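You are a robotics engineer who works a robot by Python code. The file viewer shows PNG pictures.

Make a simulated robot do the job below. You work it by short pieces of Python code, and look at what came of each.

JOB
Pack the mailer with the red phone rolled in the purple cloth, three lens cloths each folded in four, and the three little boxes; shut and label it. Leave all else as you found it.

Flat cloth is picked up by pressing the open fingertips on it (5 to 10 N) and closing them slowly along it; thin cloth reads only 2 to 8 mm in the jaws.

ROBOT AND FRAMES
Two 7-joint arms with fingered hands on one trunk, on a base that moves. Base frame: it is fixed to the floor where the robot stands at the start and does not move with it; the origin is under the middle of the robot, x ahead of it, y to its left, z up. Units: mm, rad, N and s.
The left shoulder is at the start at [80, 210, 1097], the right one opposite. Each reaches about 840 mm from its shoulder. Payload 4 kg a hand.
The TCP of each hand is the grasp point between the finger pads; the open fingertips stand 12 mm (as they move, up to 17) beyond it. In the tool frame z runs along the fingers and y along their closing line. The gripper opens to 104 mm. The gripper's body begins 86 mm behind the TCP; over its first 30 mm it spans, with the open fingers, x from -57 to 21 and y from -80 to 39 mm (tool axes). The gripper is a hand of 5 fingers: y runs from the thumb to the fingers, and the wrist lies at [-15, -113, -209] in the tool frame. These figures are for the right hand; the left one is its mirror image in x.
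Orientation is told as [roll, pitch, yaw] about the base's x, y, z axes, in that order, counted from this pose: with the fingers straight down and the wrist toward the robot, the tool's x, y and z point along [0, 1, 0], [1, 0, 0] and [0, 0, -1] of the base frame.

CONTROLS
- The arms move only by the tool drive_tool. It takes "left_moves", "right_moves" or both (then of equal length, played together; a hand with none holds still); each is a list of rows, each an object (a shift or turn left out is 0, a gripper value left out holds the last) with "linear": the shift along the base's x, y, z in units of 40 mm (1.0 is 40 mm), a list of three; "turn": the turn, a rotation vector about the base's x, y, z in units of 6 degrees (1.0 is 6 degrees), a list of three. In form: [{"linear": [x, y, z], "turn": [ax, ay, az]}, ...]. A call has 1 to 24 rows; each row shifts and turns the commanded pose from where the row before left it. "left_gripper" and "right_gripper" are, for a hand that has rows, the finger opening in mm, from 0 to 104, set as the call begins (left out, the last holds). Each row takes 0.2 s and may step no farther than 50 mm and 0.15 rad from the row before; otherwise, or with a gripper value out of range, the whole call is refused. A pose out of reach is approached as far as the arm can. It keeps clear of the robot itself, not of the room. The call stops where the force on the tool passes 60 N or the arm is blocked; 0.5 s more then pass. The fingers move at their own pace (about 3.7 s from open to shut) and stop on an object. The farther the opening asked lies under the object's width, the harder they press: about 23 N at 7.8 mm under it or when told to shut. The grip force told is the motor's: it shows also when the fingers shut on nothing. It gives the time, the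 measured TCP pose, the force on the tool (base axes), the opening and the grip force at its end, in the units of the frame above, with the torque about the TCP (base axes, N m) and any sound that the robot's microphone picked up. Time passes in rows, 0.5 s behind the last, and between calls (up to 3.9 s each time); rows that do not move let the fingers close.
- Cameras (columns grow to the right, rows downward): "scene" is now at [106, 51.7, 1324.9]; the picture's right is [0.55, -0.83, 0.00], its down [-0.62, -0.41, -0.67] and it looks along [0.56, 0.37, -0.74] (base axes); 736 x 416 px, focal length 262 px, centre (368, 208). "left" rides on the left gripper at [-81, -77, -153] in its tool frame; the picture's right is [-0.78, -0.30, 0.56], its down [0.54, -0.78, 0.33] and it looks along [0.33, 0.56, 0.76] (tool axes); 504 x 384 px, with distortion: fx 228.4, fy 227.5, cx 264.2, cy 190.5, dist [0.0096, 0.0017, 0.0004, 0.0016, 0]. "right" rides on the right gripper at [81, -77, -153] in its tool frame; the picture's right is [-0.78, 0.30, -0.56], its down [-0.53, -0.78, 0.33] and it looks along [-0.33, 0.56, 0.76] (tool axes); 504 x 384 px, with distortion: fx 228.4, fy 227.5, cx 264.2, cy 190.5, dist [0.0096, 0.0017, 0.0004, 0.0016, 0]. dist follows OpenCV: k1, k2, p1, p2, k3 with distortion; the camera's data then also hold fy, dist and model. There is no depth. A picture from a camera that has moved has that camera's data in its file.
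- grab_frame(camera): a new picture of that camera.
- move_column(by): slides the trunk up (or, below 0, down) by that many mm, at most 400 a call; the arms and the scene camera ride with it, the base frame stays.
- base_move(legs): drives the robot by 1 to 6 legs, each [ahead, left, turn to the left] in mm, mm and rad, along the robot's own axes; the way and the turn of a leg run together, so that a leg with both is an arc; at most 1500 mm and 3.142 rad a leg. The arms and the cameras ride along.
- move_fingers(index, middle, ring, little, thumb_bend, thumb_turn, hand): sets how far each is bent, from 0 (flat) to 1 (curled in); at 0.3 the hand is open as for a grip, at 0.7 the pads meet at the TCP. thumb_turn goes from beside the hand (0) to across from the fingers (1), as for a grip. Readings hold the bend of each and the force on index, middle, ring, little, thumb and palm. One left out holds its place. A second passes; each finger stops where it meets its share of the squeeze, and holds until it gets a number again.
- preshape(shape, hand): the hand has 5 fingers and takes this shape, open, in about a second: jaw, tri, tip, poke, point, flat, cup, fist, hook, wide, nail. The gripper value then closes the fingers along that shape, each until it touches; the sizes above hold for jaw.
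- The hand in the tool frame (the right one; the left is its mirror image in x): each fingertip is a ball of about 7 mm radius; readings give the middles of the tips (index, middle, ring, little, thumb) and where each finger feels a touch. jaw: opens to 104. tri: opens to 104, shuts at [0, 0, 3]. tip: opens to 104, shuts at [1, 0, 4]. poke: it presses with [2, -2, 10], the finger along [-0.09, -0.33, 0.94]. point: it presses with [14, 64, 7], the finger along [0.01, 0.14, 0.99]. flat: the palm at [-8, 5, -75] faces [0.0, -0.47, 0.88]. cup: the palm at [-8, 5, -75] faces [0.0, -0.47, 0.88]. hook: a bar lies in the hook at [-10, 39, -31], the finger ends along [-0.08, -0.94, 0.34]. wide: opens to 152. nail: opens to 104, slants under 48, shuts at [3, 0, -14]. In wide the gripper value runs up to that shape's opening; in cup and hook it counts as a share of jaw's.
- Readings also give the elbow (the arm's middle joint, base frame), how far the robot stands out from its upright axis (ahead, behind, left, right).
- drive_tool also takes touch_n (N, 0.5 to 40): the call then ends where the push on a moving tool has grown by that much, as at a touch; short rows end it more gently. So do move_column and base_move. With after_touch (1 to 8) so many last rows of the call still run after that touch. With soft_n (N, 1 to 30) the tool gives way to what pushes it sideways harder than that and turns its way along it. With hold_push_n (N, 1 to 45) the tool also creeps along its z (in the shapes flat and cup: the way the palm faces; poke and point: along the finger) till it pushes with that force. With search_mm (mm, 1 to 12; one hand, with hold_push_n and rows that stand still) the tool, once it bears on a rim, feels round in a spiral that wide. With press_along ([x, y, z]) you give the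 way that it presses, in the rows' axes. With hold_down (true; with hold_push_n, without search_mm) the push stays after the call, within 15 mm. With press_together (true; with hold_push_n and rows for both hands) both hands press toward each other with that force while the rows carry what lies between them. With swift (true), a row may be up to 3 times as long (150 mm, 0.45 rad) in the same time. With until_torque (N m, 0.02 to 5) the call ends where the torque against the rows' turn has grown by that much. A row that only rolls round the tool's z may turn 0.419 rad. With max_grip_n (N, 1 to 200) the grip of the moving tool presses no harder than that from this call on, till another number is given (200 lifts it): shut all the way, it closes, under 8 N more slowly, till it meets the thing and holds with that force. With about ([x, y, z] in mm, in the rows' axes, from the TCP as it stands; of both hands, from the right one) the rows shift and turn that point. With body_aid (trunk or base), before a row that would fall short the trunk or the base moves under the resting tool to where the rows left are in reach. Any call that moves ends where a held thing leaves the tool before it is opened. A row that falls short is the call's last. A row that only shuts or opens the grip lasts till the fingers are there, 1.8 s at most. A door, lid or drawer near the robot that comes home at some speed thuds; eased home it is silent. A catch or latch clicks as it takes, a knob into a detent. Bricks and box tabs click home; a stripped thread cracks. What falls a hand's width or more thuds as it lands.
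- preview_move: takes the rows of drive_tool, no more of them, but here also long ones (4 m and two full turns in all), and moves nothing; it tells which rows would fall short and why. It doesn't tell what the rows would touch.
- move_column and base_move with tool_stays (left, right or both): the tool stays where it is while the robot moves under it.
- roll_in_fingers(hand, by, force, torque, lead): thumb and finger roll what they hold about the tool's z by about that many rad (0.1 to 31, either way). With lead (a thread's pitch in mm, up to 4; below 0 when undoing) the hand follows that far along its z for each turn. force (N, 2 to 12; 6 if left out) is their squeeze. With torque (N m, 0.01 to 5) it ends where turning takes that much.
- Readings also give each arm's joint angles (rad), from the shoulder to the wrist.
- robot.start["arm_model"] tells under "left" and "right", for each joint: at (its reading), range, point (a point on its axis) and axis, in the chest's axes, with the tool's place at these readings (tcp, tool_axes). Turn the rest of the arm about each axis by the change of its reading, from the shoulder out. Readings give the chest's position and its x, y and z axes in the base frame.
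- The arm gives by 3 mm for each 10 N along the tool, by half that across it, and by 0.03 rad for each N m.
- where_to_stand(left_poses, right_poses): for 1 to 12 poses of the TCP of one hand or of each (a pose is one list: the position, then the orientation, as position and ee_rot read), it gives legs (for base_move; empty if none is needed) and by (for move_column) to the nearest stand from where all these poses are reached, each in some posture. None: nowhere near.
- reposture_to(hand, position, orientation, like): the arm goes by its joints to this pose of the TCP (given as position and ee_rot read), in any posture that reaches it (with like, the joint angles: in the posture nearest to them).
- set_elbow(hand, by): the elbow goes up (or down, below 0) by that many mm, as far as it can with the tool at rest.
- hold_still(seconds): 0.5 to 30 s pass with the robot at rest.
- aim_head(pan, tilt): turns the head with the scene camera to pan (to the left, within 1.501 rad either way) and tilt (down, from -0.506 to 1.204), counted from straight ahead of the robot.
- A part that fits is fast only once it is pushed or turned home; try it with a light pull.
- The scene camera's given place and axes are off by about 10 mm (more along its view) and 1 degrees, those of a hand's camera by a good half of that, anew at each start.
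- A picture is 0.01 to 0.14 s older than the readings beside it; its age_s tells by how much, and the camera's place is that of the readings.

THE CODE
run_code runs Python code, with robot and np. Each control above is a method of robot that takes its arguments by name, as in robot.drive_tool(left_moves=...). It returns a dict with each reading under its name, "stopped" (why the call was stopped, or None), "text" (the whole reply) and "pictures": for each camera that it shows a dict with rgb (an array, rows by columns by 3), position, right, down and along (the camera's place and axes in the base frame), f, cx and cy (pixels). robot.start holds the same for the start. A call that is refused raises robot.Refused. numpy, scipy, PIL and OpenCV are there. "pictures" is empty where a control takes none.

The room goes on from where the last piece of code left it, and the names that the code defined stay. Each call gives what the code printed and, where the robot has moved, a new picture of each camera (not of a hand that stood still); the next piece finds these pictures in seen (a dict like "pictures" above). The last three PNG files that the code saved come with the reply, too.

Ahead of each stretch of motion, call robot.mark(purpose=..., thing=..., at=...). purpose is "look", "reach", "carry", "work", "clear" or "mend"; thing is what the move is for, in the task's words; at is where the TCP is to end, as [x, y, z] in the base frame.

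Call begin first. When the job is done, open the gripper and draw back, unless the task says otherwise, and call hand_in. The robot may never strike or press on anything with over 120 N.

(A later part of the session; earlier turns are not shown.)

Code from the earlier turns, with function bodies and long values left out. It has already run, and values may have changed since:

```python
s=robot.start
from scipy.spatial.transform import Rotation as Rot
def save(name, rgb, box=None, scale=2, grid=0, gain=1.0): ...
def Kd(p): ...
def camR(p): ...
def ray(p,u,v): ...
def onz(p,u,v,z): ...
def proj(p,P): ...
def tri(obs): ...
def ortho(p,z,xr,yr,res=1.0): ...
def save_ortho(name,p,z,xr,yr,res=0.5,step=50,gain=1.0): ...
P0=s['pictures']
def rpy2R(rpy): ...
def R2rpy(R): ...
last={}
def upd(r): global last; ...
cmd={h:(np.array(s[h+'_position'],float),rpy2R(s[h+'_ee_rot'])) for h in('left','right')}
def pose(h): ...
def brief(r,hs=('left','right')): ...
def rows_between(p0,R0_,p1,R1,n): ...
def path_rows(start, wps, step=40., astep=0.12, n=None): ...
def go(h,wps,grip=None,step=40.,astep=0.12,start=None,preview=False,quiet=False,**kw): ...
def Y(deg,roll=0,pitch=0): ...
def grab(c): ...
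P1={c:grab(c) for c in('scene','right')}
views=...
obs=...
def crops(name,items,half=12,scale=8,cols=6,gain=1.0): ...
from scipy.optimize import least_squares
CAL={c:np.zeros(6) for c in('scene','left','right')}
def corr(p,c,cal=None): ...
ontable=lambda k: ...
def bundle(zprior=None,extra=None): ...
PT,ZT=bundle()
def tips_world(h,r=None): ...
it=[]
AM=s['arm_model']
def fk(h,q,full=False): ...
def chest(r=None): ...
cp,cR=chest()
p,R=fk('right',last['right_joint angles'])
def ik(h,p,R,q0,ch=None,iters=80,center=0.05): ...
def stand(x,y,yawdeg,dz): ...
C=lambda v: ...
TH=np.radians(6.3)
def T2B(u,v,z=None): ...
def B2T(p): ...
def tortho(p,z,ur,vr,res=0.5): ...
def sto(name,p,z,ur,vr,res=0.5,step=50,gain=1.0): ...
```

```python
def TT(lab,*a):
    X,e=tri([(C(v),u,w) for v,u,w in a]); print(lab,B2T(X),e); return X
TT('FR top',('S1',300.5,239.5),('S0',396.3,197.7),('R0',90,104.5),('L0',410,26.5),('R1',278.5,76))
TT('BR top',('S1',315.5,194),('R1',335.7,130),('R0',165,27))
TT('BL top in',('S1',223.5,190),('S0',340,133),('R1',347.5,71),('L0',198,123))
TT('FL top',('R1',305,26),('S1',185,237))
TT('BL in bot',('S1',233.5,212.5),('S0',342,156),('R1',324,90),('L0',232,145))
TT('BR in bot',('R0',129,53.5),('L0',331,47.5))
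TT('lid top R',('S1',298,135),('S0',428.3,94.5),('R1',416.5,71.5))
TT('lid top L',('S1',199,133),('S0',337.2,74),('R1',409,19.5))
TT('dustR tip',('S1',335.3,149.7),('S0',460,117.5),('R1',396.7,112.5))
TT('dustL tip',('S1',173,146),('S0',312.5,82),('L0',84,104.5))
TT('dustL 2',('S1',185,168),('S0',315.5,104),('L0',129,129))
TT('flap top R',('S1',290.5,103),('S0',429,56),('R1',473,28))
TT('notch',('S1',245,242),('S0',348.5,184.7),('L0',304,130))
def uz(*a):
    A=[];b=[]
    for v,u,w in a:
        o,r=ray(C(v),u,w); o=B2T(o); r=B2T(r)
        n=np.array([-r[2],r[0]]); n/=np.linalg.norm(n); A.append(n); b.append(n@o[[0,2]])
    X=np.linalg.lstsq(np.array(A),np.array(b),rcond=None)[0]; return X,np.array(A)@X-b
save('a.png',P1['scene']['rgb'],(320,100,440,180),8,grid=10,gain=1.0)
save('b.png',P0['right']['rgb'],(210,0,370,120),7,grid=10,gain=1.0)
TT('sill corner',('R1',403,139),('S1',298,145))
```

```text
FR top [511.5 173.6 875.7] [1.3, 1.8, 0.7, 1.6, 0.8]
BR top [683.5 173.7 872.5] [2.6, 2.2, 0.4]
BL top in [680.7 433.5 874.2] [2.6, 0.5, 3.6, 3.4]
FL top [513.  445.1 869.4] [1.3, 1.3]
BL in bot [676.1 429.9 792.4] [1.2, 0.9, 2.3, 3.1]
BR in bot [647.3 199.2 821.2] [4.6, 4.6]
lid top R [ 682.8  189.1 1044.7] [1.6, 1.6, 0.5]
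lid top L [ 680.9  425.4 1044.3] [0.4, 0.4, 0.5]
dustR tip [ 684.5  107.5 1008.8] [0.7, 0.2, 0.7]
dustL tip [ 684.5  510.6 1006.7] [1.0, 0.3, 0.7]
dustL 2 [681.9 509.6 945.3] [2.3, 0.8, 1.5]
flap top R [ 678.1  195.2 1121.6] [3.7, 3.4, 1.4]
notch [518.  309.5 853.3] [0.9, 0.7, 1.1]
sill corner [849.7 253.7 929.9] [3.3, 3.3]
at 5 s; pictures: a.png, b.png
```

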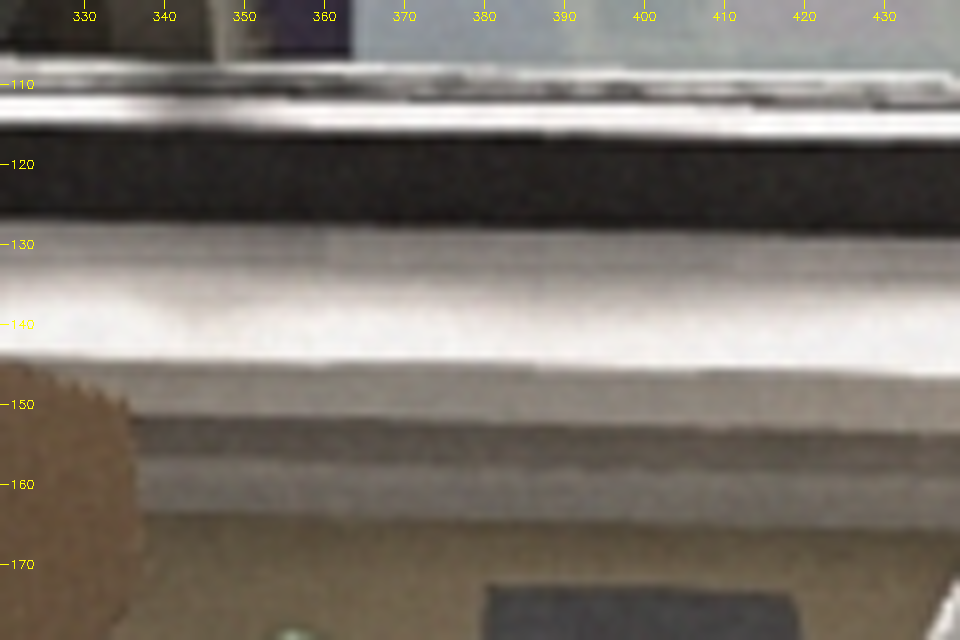

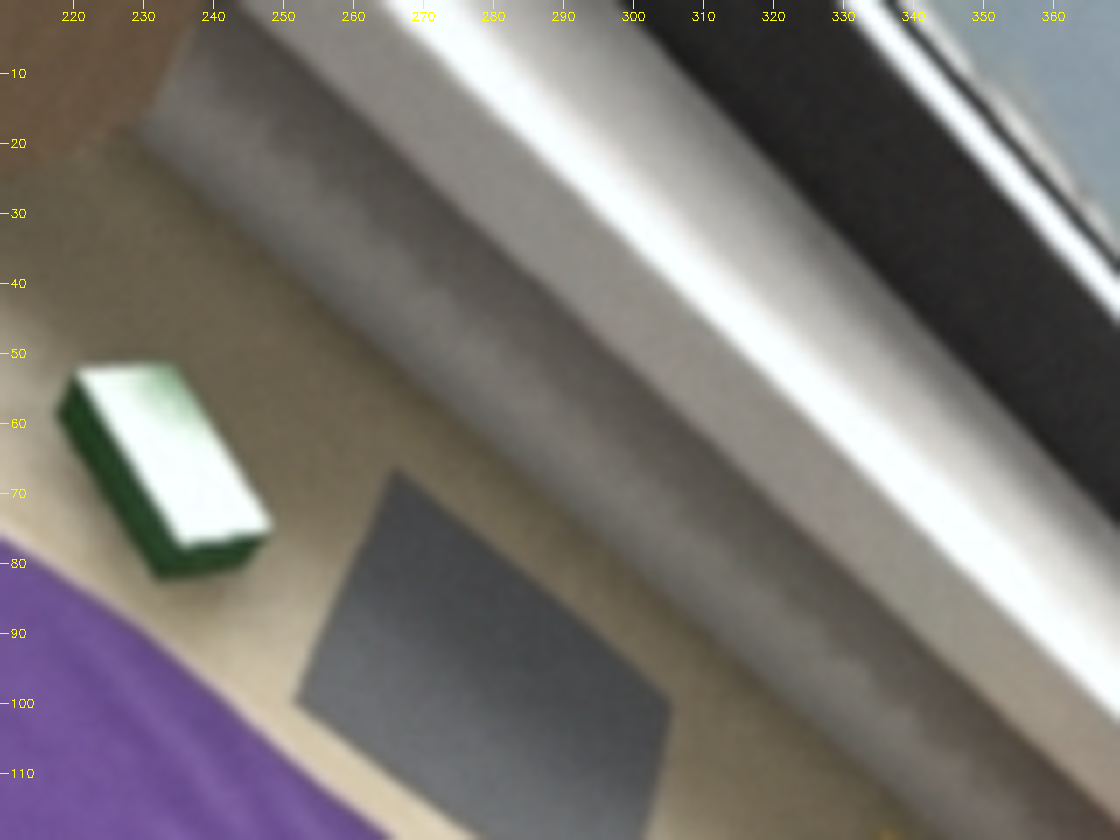

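```python
print('sill top front',uz(('S1',380,145.3),('R0',310,42.5)))
print('sill bot front',uz(('S1',380,152.3),('R0',310,57.5)))
print('sill back',uz(('S1',380,128),('R0',330,33)))
print('table back',uz(('S1',380,164.5),('R0',300,77.5)))
print(B2T(onz(C('R1'),403,138,900)),B2T(onz(C('R1'),403,138,880)))
def TY(deg,roll=0,pitch=0): return Rot.from_euler('z',TH).as_matrix()@rpy2R(np.radians([roll,pitch,deg]))
tests=[('phone',565,-105,797,90),('place',625,55,800,0),('pnear',510,55,797,0),('pfar',745,55,797,0),('box',600,305,810,0),('boxhi',600,305,950,0),('pinkN',505,-235,797,0),('pinkR',565,-295,797,90),('tealN',668,-235,797,0),('tealR',728,-295,797,90),('greyN',790,-70,797,0),('greyR',845,-130,797,90),('green',820,65,800,40),('yellow',885,-255,800,70),('white',770,215,800,30)]
for su,sv,dz in[(150,20,100),(150,20,200),(220,20,150),(220,20,220),(260,40,200)]:
    b=T2B(su,sv); ch=stand(b[0],b[1],6.3,dz); out=[]
    for nm,u,v,z,yw in tests:
        q,err,mg,j,el,wr=ik('right',T2B(u,v,z),TY(yw),AM['right']['at'],ch)
        out.append('%s:%s'%(nm,('%.2f/j%d'%(mg,j)) if err<2 else 'X%d'%err))
    print((su,sv,dz),' '.join(out))
```

```text
sill top front (array([919.1, 894.5]), array([-0., -0.]))
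sill bot front (array([894. , 882.7]), array([0., 0.]))
sill back (array([1067.5,  885.7]), array([0., 0.]))
table back (array([917.1, 820.7]), array([0., 0.]))
[916.2 343.2 900. ] [955.7 395.4 880. ]
(150, 20, 100) phone:0.09/j6 place:0.67/j1 pnear:0.53/j6 pfar:0.89/j1 box:0.43/j4 boxhi:0.56/j1 pinkN:0.30/j3 pinkR:X18 tealN:0.78/j6 tealR:0.23/j4 greyN:1.02/j4 greyR:X457 green:0.44/j4 yellow:X444 white:0.16/j4
(150, 20, 200) phone:0.35/j6 place:0.69/j1 pnear:0.82/j6 pfar:0.68/j4 box:X233 boxhi:0.54/j4 pinkN:0.13/j3 pinkR:0.16/j6 tealN:1.09/j6 tealR:X312 greyN:0.71/j4 greyR:X402 green:X207 yellow:X544 white:X335
(220, 20, 150) phone:0.25/j6 place:0.74/j6 pnear:0.57/j6 pfar:0.72/j1 box:0.51/j1 boxhi:0.45/j1 pinkN:X62 pinkR:X24 tealN:0.64/j1 tealR:0.20/j6 greyN:0.93/j1 greyR:X69 green:0.80/j4 yellow:X197 white:0.57/j4
(220, 20, 220) phone:0.25/j1 place:0.78/j1 pnear:0.77/j6 pfar:0.76/j1 box:0.08/j4 boxhi:0.48/j1 pinkN:X122 pinkR:0.23/j1 tealN:0.61/j3 tealR:0.32/j4 greyN:1.00/j1 greyR:X390 green:0.51/j4 yellow:X400 white:0.14/j4
(260, 40, 200) phone:0.19/j6 place:0.83/j1 pnear:0.69/j6 pfar:0.70/j1 box:0.46/j1 boxhi:0.45/j1 pinkN:X163 pinkR:0.45/j2 tealN:0.40/j3 tealR:0.26/j6 greyN:0.86/j1 greyR:X36 green:0.89/j4 yellow:X143 white:0.69/j4
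at 5 s; pictures: none, as the robot has not moved
```

```python
print('feet',B2T(onz(C('S1'),281,362,0)),B2T(onz(C('S1'),438,372,0)), B2T(onz(C('R0'),201,274,0)),B2T(onz(C('L0'),372,256,0)))
print('base pts',[onz(C('R1'),u,v,230) for u,v in[(100,115),(107,172),(70,205),(45,72)]])
def track(h,poses,q0,chs):
    q=np.array(q0,float); out=[]
    for (p,R),ch in zip(poses,chs):
        q,err,mg,j,el,wr=ik(h,p,R,q,ch,iters=40,center=0.02); out.append((q,err,mg,j,el,wr))
    return out
for su,sv,dz in[(200,20,150),(200,20,200),(170,20,150)]:
    b=T2B(su,sv)
    chs=[stand(0,0,0,dz*t) for t in np.linspace(0,1,4)]+[stand(b[0]*t,b[1]*t,6.3*t,dz) for t in np.linspace(0,1,5)]
    for h in('left','right'):
        o=track(h,[pose(h)]*len(chs),last[h+'_joint angles'],chs)
        print((su,sv,dz),h,[('%.2f/j%d'%(x[2],x[3]) if x[1]<2 else 'X') for x in o],np.round(o[-1][0],2).tolist(),B2T(o[-1][4]))
```

```text
feet [523.5 418.4   0. ] [ 520.2 -292.7    0. ] [ 517.9 -283.3    0. ] [508.1 409.3   0. ]
base pts [array([ 98.5, 254.2, 230. ]), array([262. ,  92.6, 230. ]), array([265.6, -58.6, 230. ]), array([-106.2,  259.1,  230. ])]
(200, 20, 150) left ['0.24/j1', '0.22/j1', '0.27/j1', '0.37/j6', '0.35/j6', '0.25/j6', '0.17/j6', '0.08/j6', 'X'] [1.13, -0.11, 0.35, 2.24, 0.77, -2.0, -1.2] [262.8 178.9 950.3]
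(200, 20, 150) right ['0.04/j6', '0.12/j6', '0.19/j6', '0.24/j6', '0.24/j6', '0.19/j6', '0.18/j6', '0.19/j6', '0.01/j7'] [-0.52, 1.77, 1.94, 1.98, -1.51, -1.79, -2.99] [ 522.3  -29.4 1312.1]
(200, 20, 200) left ['0.24/j1', '0.22/j1', '0.31/j1', '0.45/j1', '0.48/j6', '0.40/j6', '0.33/j6', '0.27/j6', '0.20/j6'] [1.05, -0.24, 0.38, 2.13, 0.75, -1.8, -1.31] [ 241.6  148.3 1008.9]
(200, 20, 200) right ['0.04/j6', '0.14/j6', '0.23/j6', '0.30/j6', '0.28/j6', '0.22/j6', '0.18/j6', '0.17/j6', '0.01/j7'] [-0.55, 1.52, 1.97, 1.93, -1.29, -1.86, -2.99] [ 525.1  -20.4 1290. ]
(170, 20, 150) left ['0.24/j1', '0.22/j1', '0.27/j1', '0.37/j6', '0.35/j6', '0.27/j6', '0.20/j6', '0.13/j6', '0.06/j6'] [1.15, -0.09, 0.19, 2.22, 0.71, -1.94, -1.11] [233.5 185.1 949.3]
(170, 20, 150) right ['0.04/j6', '0.12/j6', '0.19/j6', '0.24/j6', '0.24/j6', '0.20/j6', '0.19/j6', '0.19/j6', '0.11/j7'] [-0.52, 1.75, 1.93, 1.88, -1.48, -1.8, -2.89] [ 494.7  -31.  1307. ]
at 5 s; pictures: none, as the robot has not moved
```

```python
rng=np.random.default_rng(0)
def sols(h,p,R,ch,n=40,center=0.05):
    rg=np.array(AM[h]['range']); out=[]
    for i in range(n):
        q0=rg[:,0]+(rg[:,1]-rg[:,0])*(0.15+0.7*rng.random(7))
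        q,err,mg,j,el,wr=ik(h,p,R,q0,ch,iters=70,center=center)
        if err<1.5: out.append((mg,j,q,el))
    out.sort(key=lambda a:-a[0]); res=[]
    for o in out:
        if all(np.abs(o[2]-x[2]).max()>0.7 for x in res): res.append(o)
    return res
for su,sv,dz in[(180,20,170)]:
    b=T2B(su,sv); ch=stand(b[0],b[1],6.3,dz)
    for nm,u,v,z,yw in [tests[i] for i in(0,1,2,3,4,6,7)]:
        print(nm)
        for mg,j,q,el in sols('right',T2B(u,v,z),TY(yw),ch,25)[:5]: print('   %.2f j%d'%(mg,j),np.round(q,2).tolist(),B2T(el))
```

```text
phone
   0.76 j1 [1.11, 0.75, -1.77, 1.49, -1.77, 1.09, 1.91] [ 334.6 -386.7 1049.6]
   0.52 j6 [1.04, 0.32, -1.23, 1.49, 0.93, -1.49, -1.41] [ 286.2 -275.9  978.4]
   0.45 j6 [0.92, 0.24, -1.02, 1.49, -2.29, 1.55, 1.68] [ 283.1 -251.2  972. ]
   0.36 j6 [0.38, 0.15, -0.34, 1.49, 0.7, -1.65, -1.56] [ 282.1 -207.9  966.5]
   0.33 j3 [-0.67, 1.25, 2.23, 1.49, 2.22, 1.5, 0.41] [ 474.5    0.  1183.7]
place
   0.85 j6 [-0.95, 0.22, 0.25, 1.42, -0.49, -1.15, 0.78] [ 282.4 -150.4  969. ]
   0.80 j6 [-0.34, 0.24, -0.5, 1.42, -0.38, -1.21, 0.91] [ 313.  -182.3  970.3]
   0.71 j6 [0.2, 0.57, -1.46, 1.42, -0.06, -1.29, 1.3] [ 410.4 -243.1 1011.5]
   0.42 j1 [1.45, -0.65, -1.58, 1.42, -0.83, -0.84, 0.3] [ 216.5  -15.2 1026.3]
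   0.31 j5 [-1.37, 0.29, 0.81, 1.42, 2.56, 1.09, -2.48] [ 258.6 -118.6  974.3]
pnear
   0.84 j2 [0.6, -0.32, -1.33, 1.66, -0.76, -1.12, 0.82] [ 166.9 -152.5  982.2]
   0.71 j6 [-0.29, -0.04, -0.72, 1.66, -0.58, -1.3, 1.07] [ 237.  -211.7  966.5]
   0.69 j6 [-1.03, -0.03, -0.0, 1.66, -0.56, -1.31, 1.09] [ 244.2 -216.1  966.4]
   0.49 j6 [0.28, 0.61, -1.92, 1.66, -0.07, -1.51, 1.69] [ 425.  -258.7 1024.5]
   0.30 j5 [-0.47, -0.03, -0.55, 1.66, 2.57, 1.3, -2.07] [ 239.3 -213.1  966.5]
pfar
   0.95 j4 [0.02, 0.89, -1.44, 0.98, 0.29, -1.02, 1.27] [ 489.4 -215.8 1074.8]
   0.95 j4 [-0.18, 0.62, -0.73, 0.98, -0.1, -1.05, 0.93] [ 421.9 -175.3 1014.1]
   0.87 j1 [-1.0, 0.67, 0.9, 0.98, -0.74, -0.84, 0.38] [ 340.8  -34.7 1023.3]
   0.73 j1 [-1.13, 0.98, 1.63, 0.98, -1.15, -0.57, 0.09] [ 346.4   43.6 1101.3]
   0.44 j5 [-0.05, 1.22, -2.06, 0.98, -2.42, 0.86, -1.5] [ 544.  -194.9 1172.1]
box
   0.26 j4 [-1.0, 1.04, -0.93, 0.29, 0.14, -1.11, 1.52] [ 409.    12.6 1105.3]
   0.26 j4 [-1.15, 0.99, 0.16, 0.29, -0.8, -1.06, 1.37] [ 352.6   29.1 1085.4]
   0.26 j4 [-1.28, 1.18, 1.94, 0.29, -2.54, -0.84, 1.4] [ 321.2   82.2 1160.1]
   0.26 j4 [-1.26, 1.05, 0.97, 0.29, -1.53, -0.96, 1.32] [ 320.1   55.6 1107.1]
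   0.26 j4 [-0.97, 1.17, -1.86, 0.29, -2.15, 1.04, -1.49] [ 431.    27.9 1155.5]
pinkN
   0.59 j4 [-0.05, -0.51, 0.26, 1.97, 0.28, -0.85, -0.26] [  96.1 -194.3 1012.7]
   0.59 j4 [0.8, -0.5, -0.22, 1.97, 0.31, -0.97, -0.74] [ 144.   -79.4 1011.6]
   0.45 j2 [-0.78, -0.7, 0.57, 1.97, 0.15, -0.75, 0.35] [ 104.3 -329.  1046.8]
   0.05 j3 [-1.14, 0.9, 2.52, 1.97, 0.18, -1.19, -1.65] [ 349.8   35.2 1091.7]
pinkR
   0.57 j3 [1.28, 1.14, -1.99, 1.23, -1.15, 1.09, 1.34] [ 320.  -461.6 1147.5]
   0.47 j6 [1.35, 0.7, -1.39, 1.23, 1.33, -1.54, -1.76] [ 281.8 -381.9 1033.8]
   0.44 j6 [1.34, 0.66, -1.33, 1.23, -1.86, 1.57, 1.37] [ 282.2 -372.1 1026.1]
   0.41 j6 [-0.05, 1.22, 2.11, 1.23, 1.9, 1.6, 0.19] [ 543.  -161.6 1173.8]
   0.15 j6 [0.92, 0.39, -0.48, 1.23, 0.77, -1.86, -1.95] [ 311.3 -275.8  981.9]
at 5 s; pictures: none, as the robot has not moved
```

```python
robot.mark(purpose='reach',thing='red phone (stand closer to the table)',at=[572,-42,900])
r=upd(robot.move_column(by=160)); brief(r)
r=upd(robot.base_move(legs=[[210,32,0.106]])); brief(r)
print(r['robot x, y, heading'],r['chest position'],r['stands out'])
for h in cmd: cmd[h]=pose(h)
P2={c:grab(c) for c in('scene','right','left')}
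```

```text
t 7.8 stopped: None
left pos [358.2, 434.1, 1077.5] rot [-0.002, 0.002, 0.0] F [-1.6, -0.7, -1.7] T [0.02, -0.58, 0.07] open 103.6 grip 0.0 ff [0.1, 0.0, 0.0, 0.0, 0.1, 0.0] elb [53.0, 431.0, 1055.0]
right pos [549.6, -130.6, 1139.6] rot [0.002, 0.0, 1.676] F [-0.1, -1.4, 0.2] T [0.19, 0.04, -0.05] open 103.6 grip 0.0 ff [0.0, 0.1, 0.0, 0.0, 0.0, 0.0] elb [331.0, -65.0, 1336.0]
t 10.3 stopped: None
left pos [512.6, 512.7, 1078.4] rot [-0.002, 0.002, 0.108] F [-1.8, -0.1, 0.5] T [0.05, -0.22, -0.1] open 103.6 grip 0.0 ff [0.0, 0.0, 0.0, 0.1, 0.0, 0.0] elb [209.0, 478.0, 1056.0]
right pos [764.3, -27.7, 1140.1] rot [0.002, 0.0, 1.784] F [-0.8, 0.1, -0.7] T [0.04, -0.09, 0.05] open 103.6 grip 0.1 ff [0.1, 0.0, 0.0, 0.0, 0.1, 0.0] elb [540.0, 14.0, 1337.0]
[206.1, 38.3, 0.11] [207.0, 44.7, 1256.6] [630.0, 270.0, 510.0, 300.0]
at 10 s; pictures: scene, right, left
```

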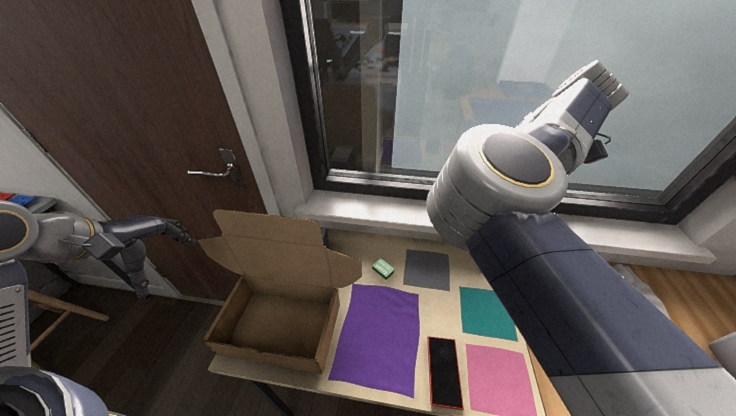

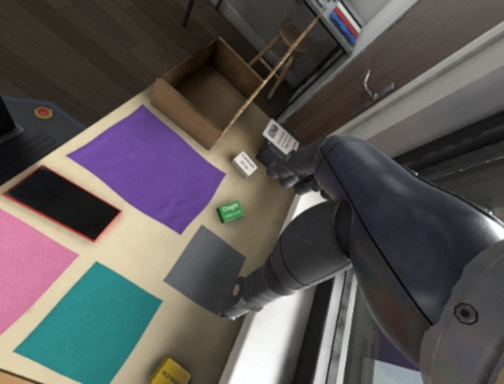

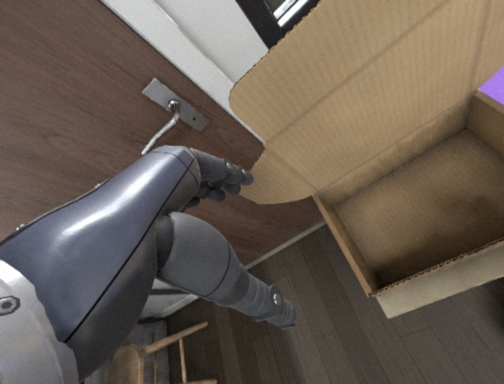

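```python
views['S2']=('scene',P2['scene']);views['R2']=('right',P2['right']);views['L2']=('left',P2['left'])
save('a.png',P2['right']['rgb'],(190,95,330,240),8,grid=10,gain=1.3)
it=[]
for v in('S2','R2'):
    for k in PT:
        uv=proj(C(v),PT[k])[0]
        if 5<uv[0]<views[v][1]['rgb'].shape[1]-5 and 5<uv[1]<views[v][1]['rgb'].shape[0]-5: it.append((k+' '+v+' %.1f %.1f'%tuple(uv),views[v][1]['rgb'],uv))
crops('b.png',it,cols=7)
save('c.png',P2['scene']['rgb'],(190,180,560,416),3.6,grid=20,gain=1.3)
```

```text
at 10 s; pictures: a.png, b.png, c.png
```

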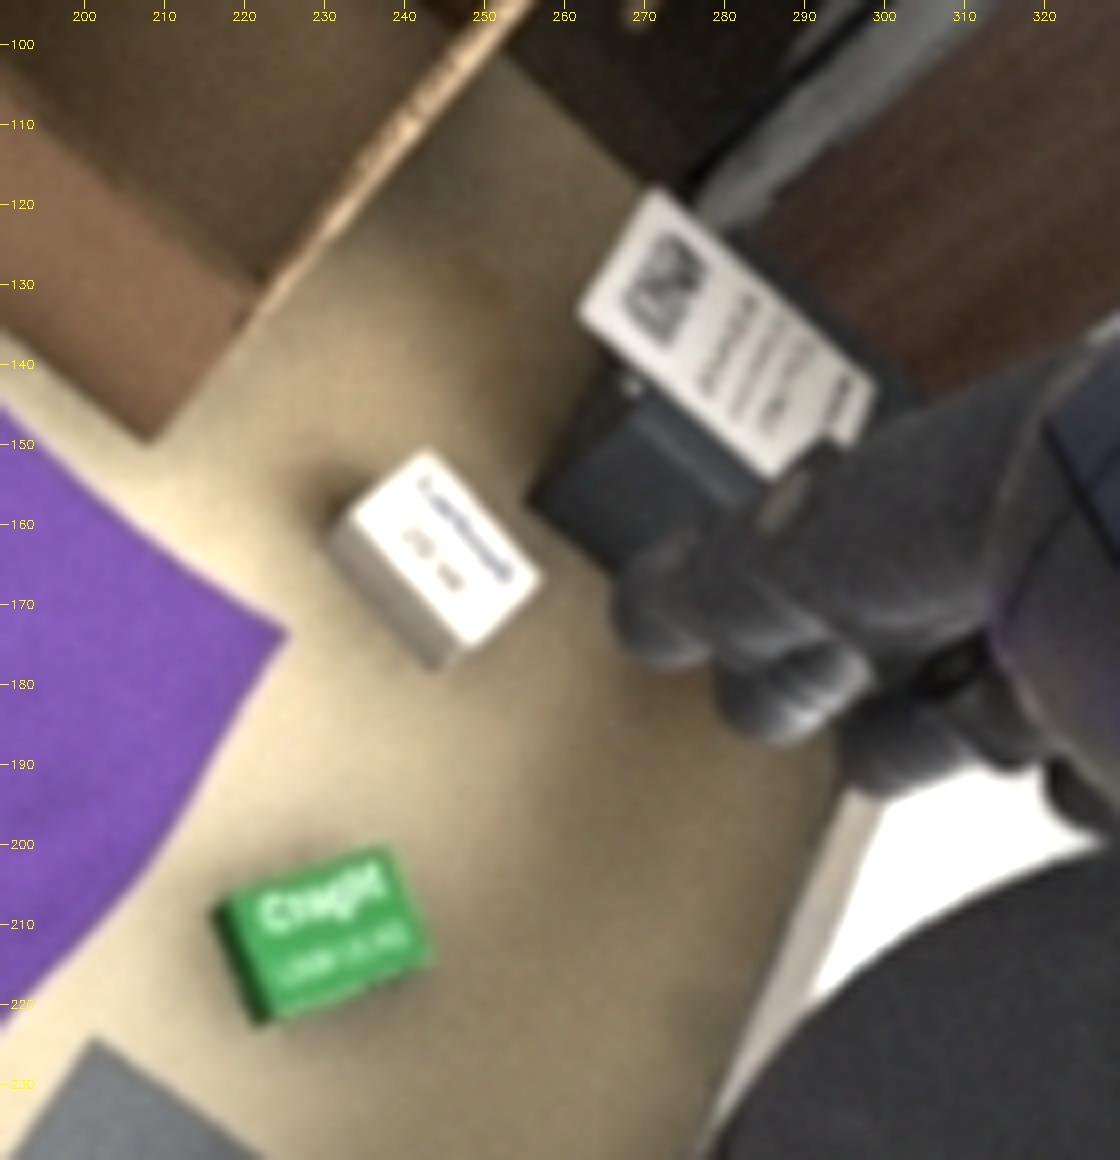

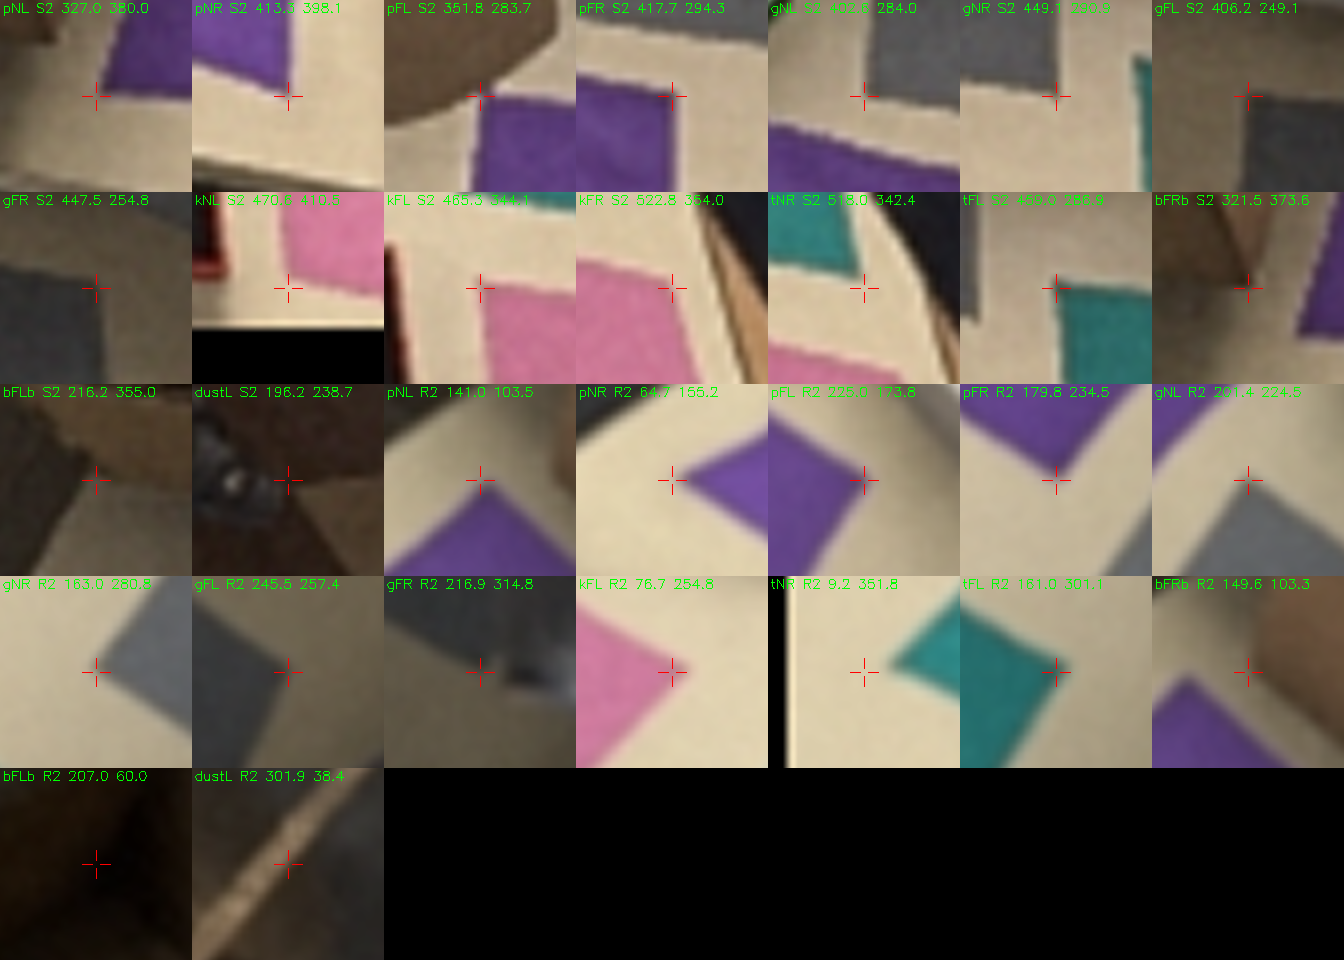

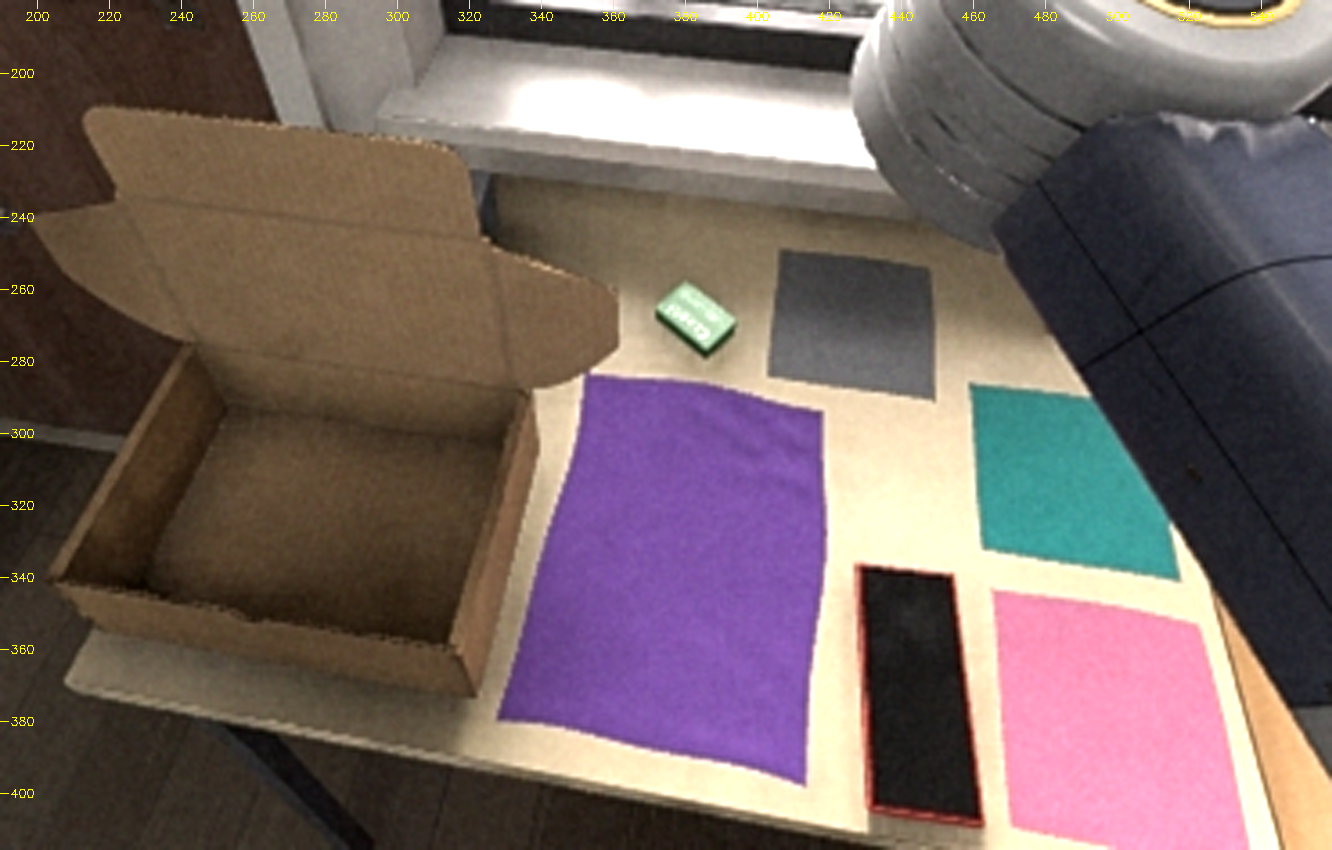

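```python
add={'S2':{'pNL':(327.6,379.8),'pNR':(413.3,397.7),'pFR':(418.1,294),'gNL':(402.6,284),'gNR':(449.3,290.4),'gFL':(406,248.8),'gFR':(448,254.2),'kNL':(470.2,409.6),'kFL':(465.3,343.5),'kFR':(522.8,353),'tNR':(517.5,340.8),'tFL':(459,286.3),'bFRb':(321.6,373.2),'dustL':(196.2,239)},
'R2':{'pNL':(141.5,103.8),'pNR':(65.5,155),'pFL':(226,173.8),'pFR':(180.2,234.3),'gNL':(201.2,224),'gNR':(163.2,280.2),'gFL':(245.7,257),'kFL':(78.8,254.4),'tNR':(12.2,351),'tFL':(162.8,300.5)}}
for v in add:
    for k,uv in add[v].items(): obs[k][v]=uv
PT,ZT=bundle()
for k in PT: print(k,B2T(PT[k]))
sto('a.png',C('R2'),ZT+1,(440,1050),(-350,520),0.7)
sto('b.png',C('S2'),ZT+1,(440,1050),(-350,520),0.7)
TT('sill corner',('R1',403,139),('S2',295,213))
```

```text
pNL [480.6 211.2 784.7] [0.8, 0.1, 0.5, 0.5, 0.5, 0.4, 0.4]
pNR [499.4  13.5 785. ] [0.2, 0.4, 0.3, 0.1, 0.2]
pFL [736.3 234.9 784.8] [0.5, 0.1, 0.2, 0.3]
pFR [753.9  37.3 784.9] [0.2, 0.2, 0.3, 0.0]
gNL [774.4  85.9 785.3] [0.3, 0.1, 0.0, 0.3]
gNR [789.4 -50.5 785.1] [0.1, 0.2, 0.3, 0.2]
gFL [911.   97.7 785. ] [0.1, 0.1, 0.2, 0.1]
gFR [924.7 -39.3 785.3] [0.6, 0.2, 0.5, 0.5]
kNL [ 511.2 -108.5  784.5] [0.4, 0.2, 0.7, 0.3]
kNR [ 525.9 -245.8  785.1] [0.1, 0.0]
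kFL [649.  -96.8 784.5] [0.2, 0.3, 0.3, 0.3]
kFR [ 663.3 -234.6  784.9] [0.3, 0.1, 0.1]
tNR [ 690.1 -226.8  785. ] [0.3, 0.4, 0.6, 0.1]
tFL [813.  -78.1 784.4] [0.7, 0.2, 0.2, 0.5]
bFRb [489.1 228.8 784.8] [0.1, 0.1, 0.2, 0.2, 0.8, 0.0]
bFLb [457.5 495.4 784.1] [0.8, 0.8, 0.9]
dustL [ 622.2  582.4 1007.1] [0.1, 0.4, 0.7, 0.1]
scene [1.12, 4.29, 5.77, -0.77, -0.42, -0.38]
left [-1.35, -2.29, -2.13, -0.14, 0.56, 0.34]
right [5.52, 3.45, 0.95, -0.49, -0.01, -0.53]
z 783.5110811434114 +- 2.8801536791095574 cost 25.84915177054021
pNL [500.9 157.2 784.7]
pNR [497.9 -41.4 785. ]
pFL [757.6 152.7 784.8]
pFR [753.5 -45.7 784.9]
gNL [779.1   0.4 785.3]
gNR [ 779.1 -136.8  785.1]
gFL [916.2  -2.8 785. ]
gFR [ 914.8 -140.5  785.3]
kNL [ 496.2 -164.   784.5]
kNR [ 495.7 -302.   785.1]
kFL [ 634.5 -167.4  784.5]
kFR [ 633.6 -306.   784.9]
tNR [ 661.1 -301.1  785. ]
tFL [ 799.5 -166.9  784.4]
bFRb [511.3 173.8 784.8]
bFLb [509.1 442.2 784.1]
dustL [ 682.4  510.6 1007.1]
sill corner [940.4 380.7 879.7] [6.5, 6.5]
at 10 s; pictures: a.png, b.png
```

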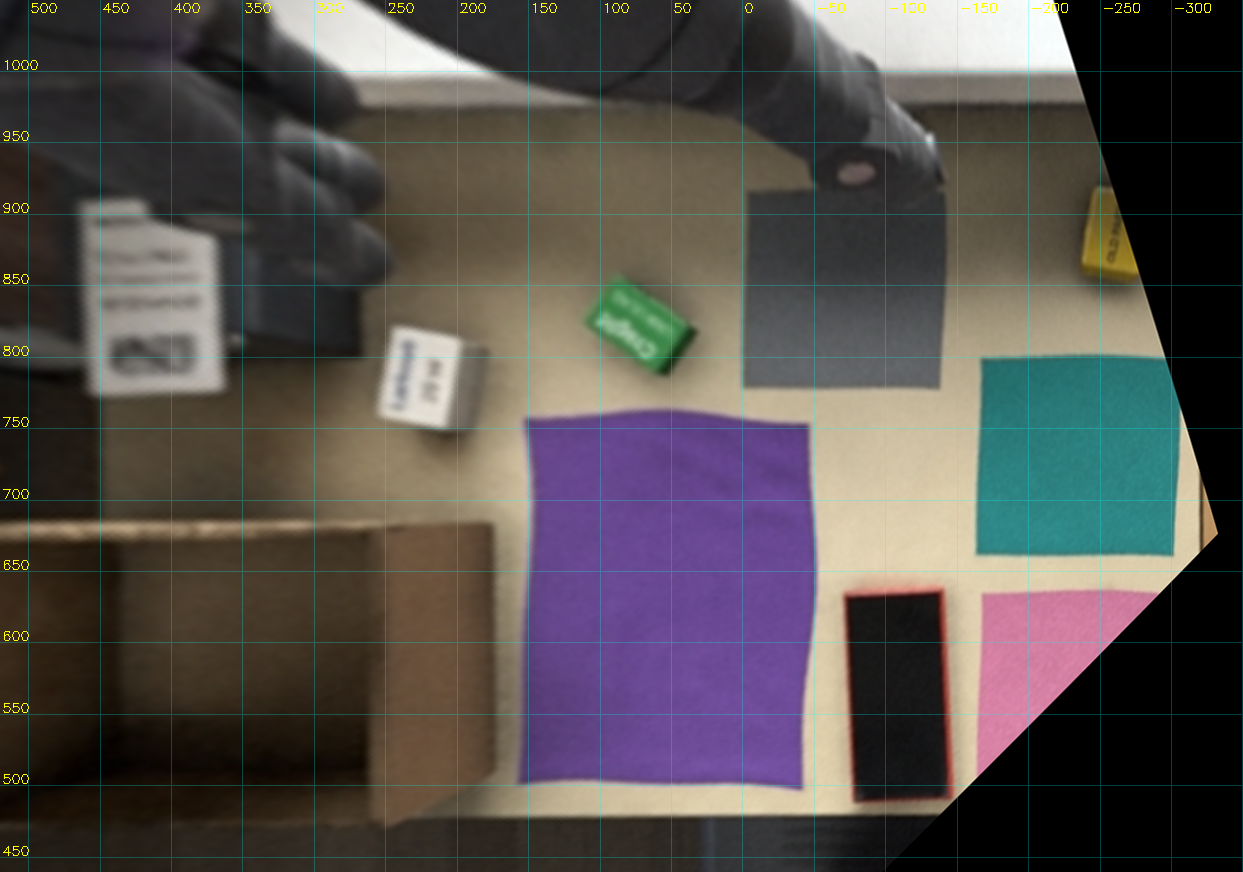

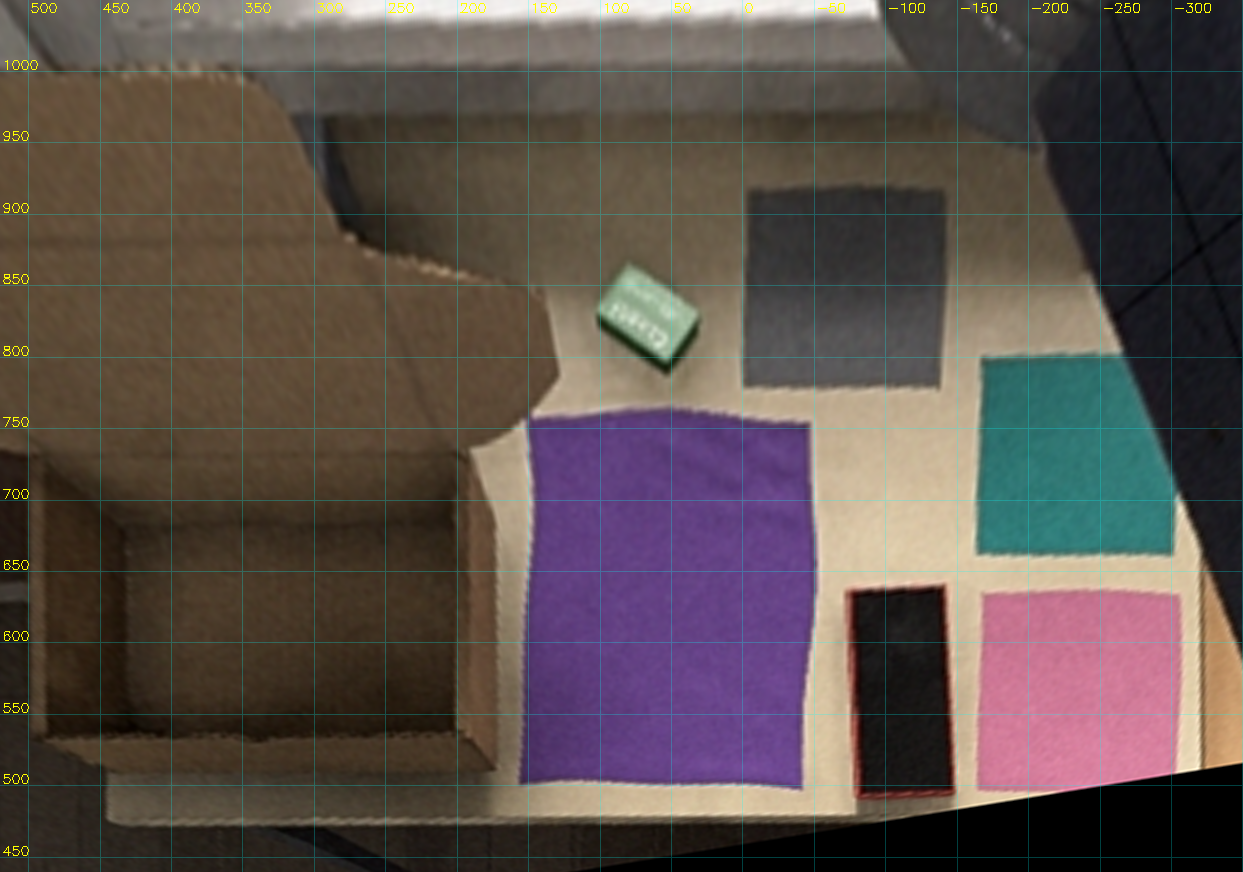

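```python
for nm,a in (('FL',[('S1',403,230),('R0',265,165.5),('R1',266,219.5),('S2',427.3,336.5),('R2',122,211)]),('NR',[('S1',437,272.7),('R1',177.7,214.5),('S2',463,407.5)]),('FR',[('S1',428,230),('R1',255.5,252.5),('S2',454.7,339),('R2',95.5,241)]),('NL',[('S1',408.7,272.5),('R0',248.5,232),('R1',197.5,180),('S2',430.5,403),('R2',44,165)])): TT(nm,*a)
tgt=T2B(560,-110,880); Rt=TY(92.3)
q1,err,mg,j,el,wr=ik('right',tgt,Rt,[1.04,0.32,-1.23,1.49,0.93,-1.49,-1.41]); print(np.round(q1,2).tolist(),err,mg,j,B2T(el))
def jpath(h,q0,q1,n=9):
    cp,cR=chest()
    for t in np.linspace(0,1,n):
        q=np.array(q0)*(1-t)+np.array(q1)*t
        p,R,pts,_=fk(h,q,True); print('%.2f'%t,'tcp',B2T(cp+cR@p),'z',np.round(cR@R[:,2],2).tolist(),'el',B2T(cp+cR@pts[3]),'wr',B2T(cp+cR@pts[5]))
jpath('right',last['right_joint angles'],q1)
```

```text
FL [635.3 -71.9 789.1] [0.8, 1.3, 0.9, 1.1, 0.9]
NR [ 494.3 -146.   793.8] [1.6, 2.4, 1.0]
FR [ 638.2 -139.5  790.5] [1.5, 1.3, 1.2, 1.9]
NL [492.8 -77.7 790. ] [2.1, 1.3, 1.9, 0.4, 0.5]
[1.24, 0.75, -1.65, 1.82, 1.31, -1.37, -1.07] 1.8814954274726646e-13 0.6255320977237402 1 [ 335.6 -390.7 1037.1]
0.00 tcp [ 755.4 -113.  1141.2] z [0.0, 0.0, -1.0] el [ 540.1  -46.2 1336.5] wr [ 781.5 -224.8 1350.3]
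0.12 tcp [ 797.7 -273.8 1170.5] z [0.2, -0.21, -0.96] el [ 574.  -101.  1288.4] wr [ 732.7 -334.6 1391.7]
0.25 tcp [ 801.9 -398.  1231.9] z [0.33, -0.48, -0.81] el [ 588.1 -167.1 1240.5] wr [ 678.5 -377.8 1435. ]
0.38 tcp [ 799.6 -454.2 1290.9] z [0.41, -0.69, -0.59] el [ 579.5 -236.1 1195.1] wr [ 648.4 -370.3 1455.2]
0.50 tcp [ 813.5 -445.8 1299.9] z [0.5, -0.76, -0.41] el [ 549.7 -299.3 1154.1] wr [ 647.7 -340.6 1435.3]
0.62 tcp [ 829.3 -397.7 1228.6] z [0.59, -0.7, -0.39] el [ 503.4 -349.3 1118.2] wr [ 659.7 -311.1 1372.1]
0.75 tcp [ 804.6 -326.6 1092. ] z [0.6, -0.55, -0.58] el [ 447.4 -381.8 1087.3] wr [ 660.1 -287.7 1277.8]
0.88 tcp [ 709.7 -230.6  951.3] z [0.41, -0.31, -0.86] el [ 389.3 -395.3 1060.6] wr [ 633.3 -262.  1175. ]
1.00 tcp [ 560. -110.  880.] z [0.0, 0.0, -1.0] el [ 335.6 -390.7 1037.1] wr [ 579.5 -222.8 1089.2]
at 10 s; pictures: none, as the robot has not moved
```

```python
robot.mark(purpose='reach',thing='red phone',at=[float(x) for x in T2B(562,-109,797)])
tgt=T2B(562,-109,870)
q1,err,mg,j,el,wr=ik('right',tgt,Rt,[1.04,0.32,-1.23,1.49,0.93,-1.49,-1.41],center=0.01); print(np.round(q1,2).tolist(),mg)
try:
    r=upd(robot.reposture_to(hand='right',position=[float(x) for x in tgt],orientation=[float(x) for x in R2rpy(Rt)],like=[float(x) for x in q1]))
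    brief(r,('right',)); print(r['right_joint angles']); cmd['right']=(tgt,Rt)
    r=upd(robot.aim_head(pan=0.05,tilt=1.0))
    P3={c:grab(c) for c in('scene','right')}
except robot.Refused as e: print('refused',e)
```

```text
[1.2, 0.39, -1.36, 1.79, 1.03, -1.67, -1.23] 0.3351706230980698
t 15.6 stopped: None
right pos [570.2, -46.5, 869.4] rot [0.0, 0.003, 1.723] F [0.4, 0.1, 0.7] T [-0.06, 0.05, 0.14] open 103.6 grip 0.1 ff [0.0, 0.0, 0.0, 0.1, 0.0, 0.1] elb [341.0, -273.0, 981.0]
[1.216, 0.419, -1.393, 1.791, 1.052, -1.649, -1.218]
at 17 s; pictures: scene, right
```

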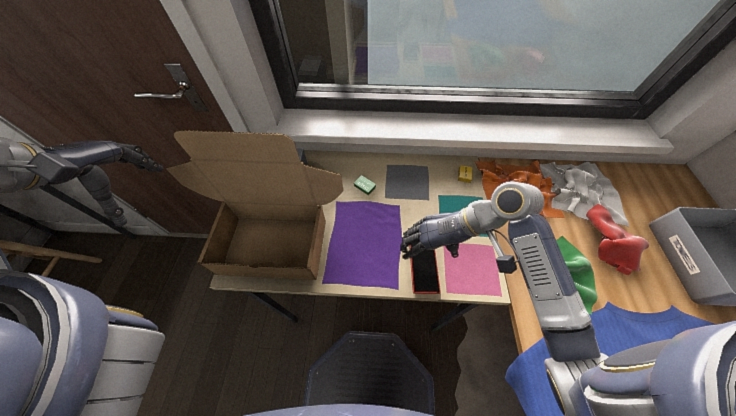

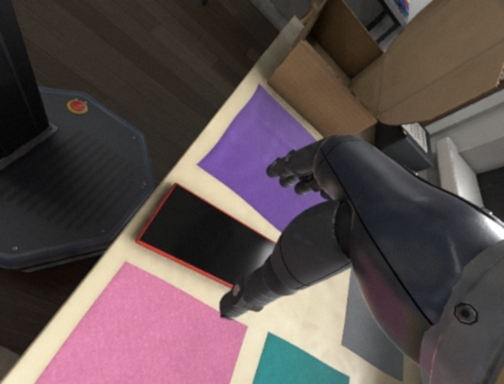

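```python
views['S3']=('scene',P3['scene']);views['R3']=('right',P3['right'])
sto('a.png',C('R3'),792,(460,720),(-260,60),0.3,step=20)
it=[]
for v in('S3','R3'):
    for k in PT:
        uv=proj(C(v),PT[k])[0]
        if 5<uv[0]<views[v][1]['rgb'].shape[1]-5 and 5<uv[1]<views[v][1]['rgb'].shape[0]-5: it.append((k+' '+v+' %.1f %.1f'%tuple(uv),views[v][1]['rgb'],uv))
crops('b.png',it,cols=7)
```

```text
at 17 s; pictures: a.png, b.png
```

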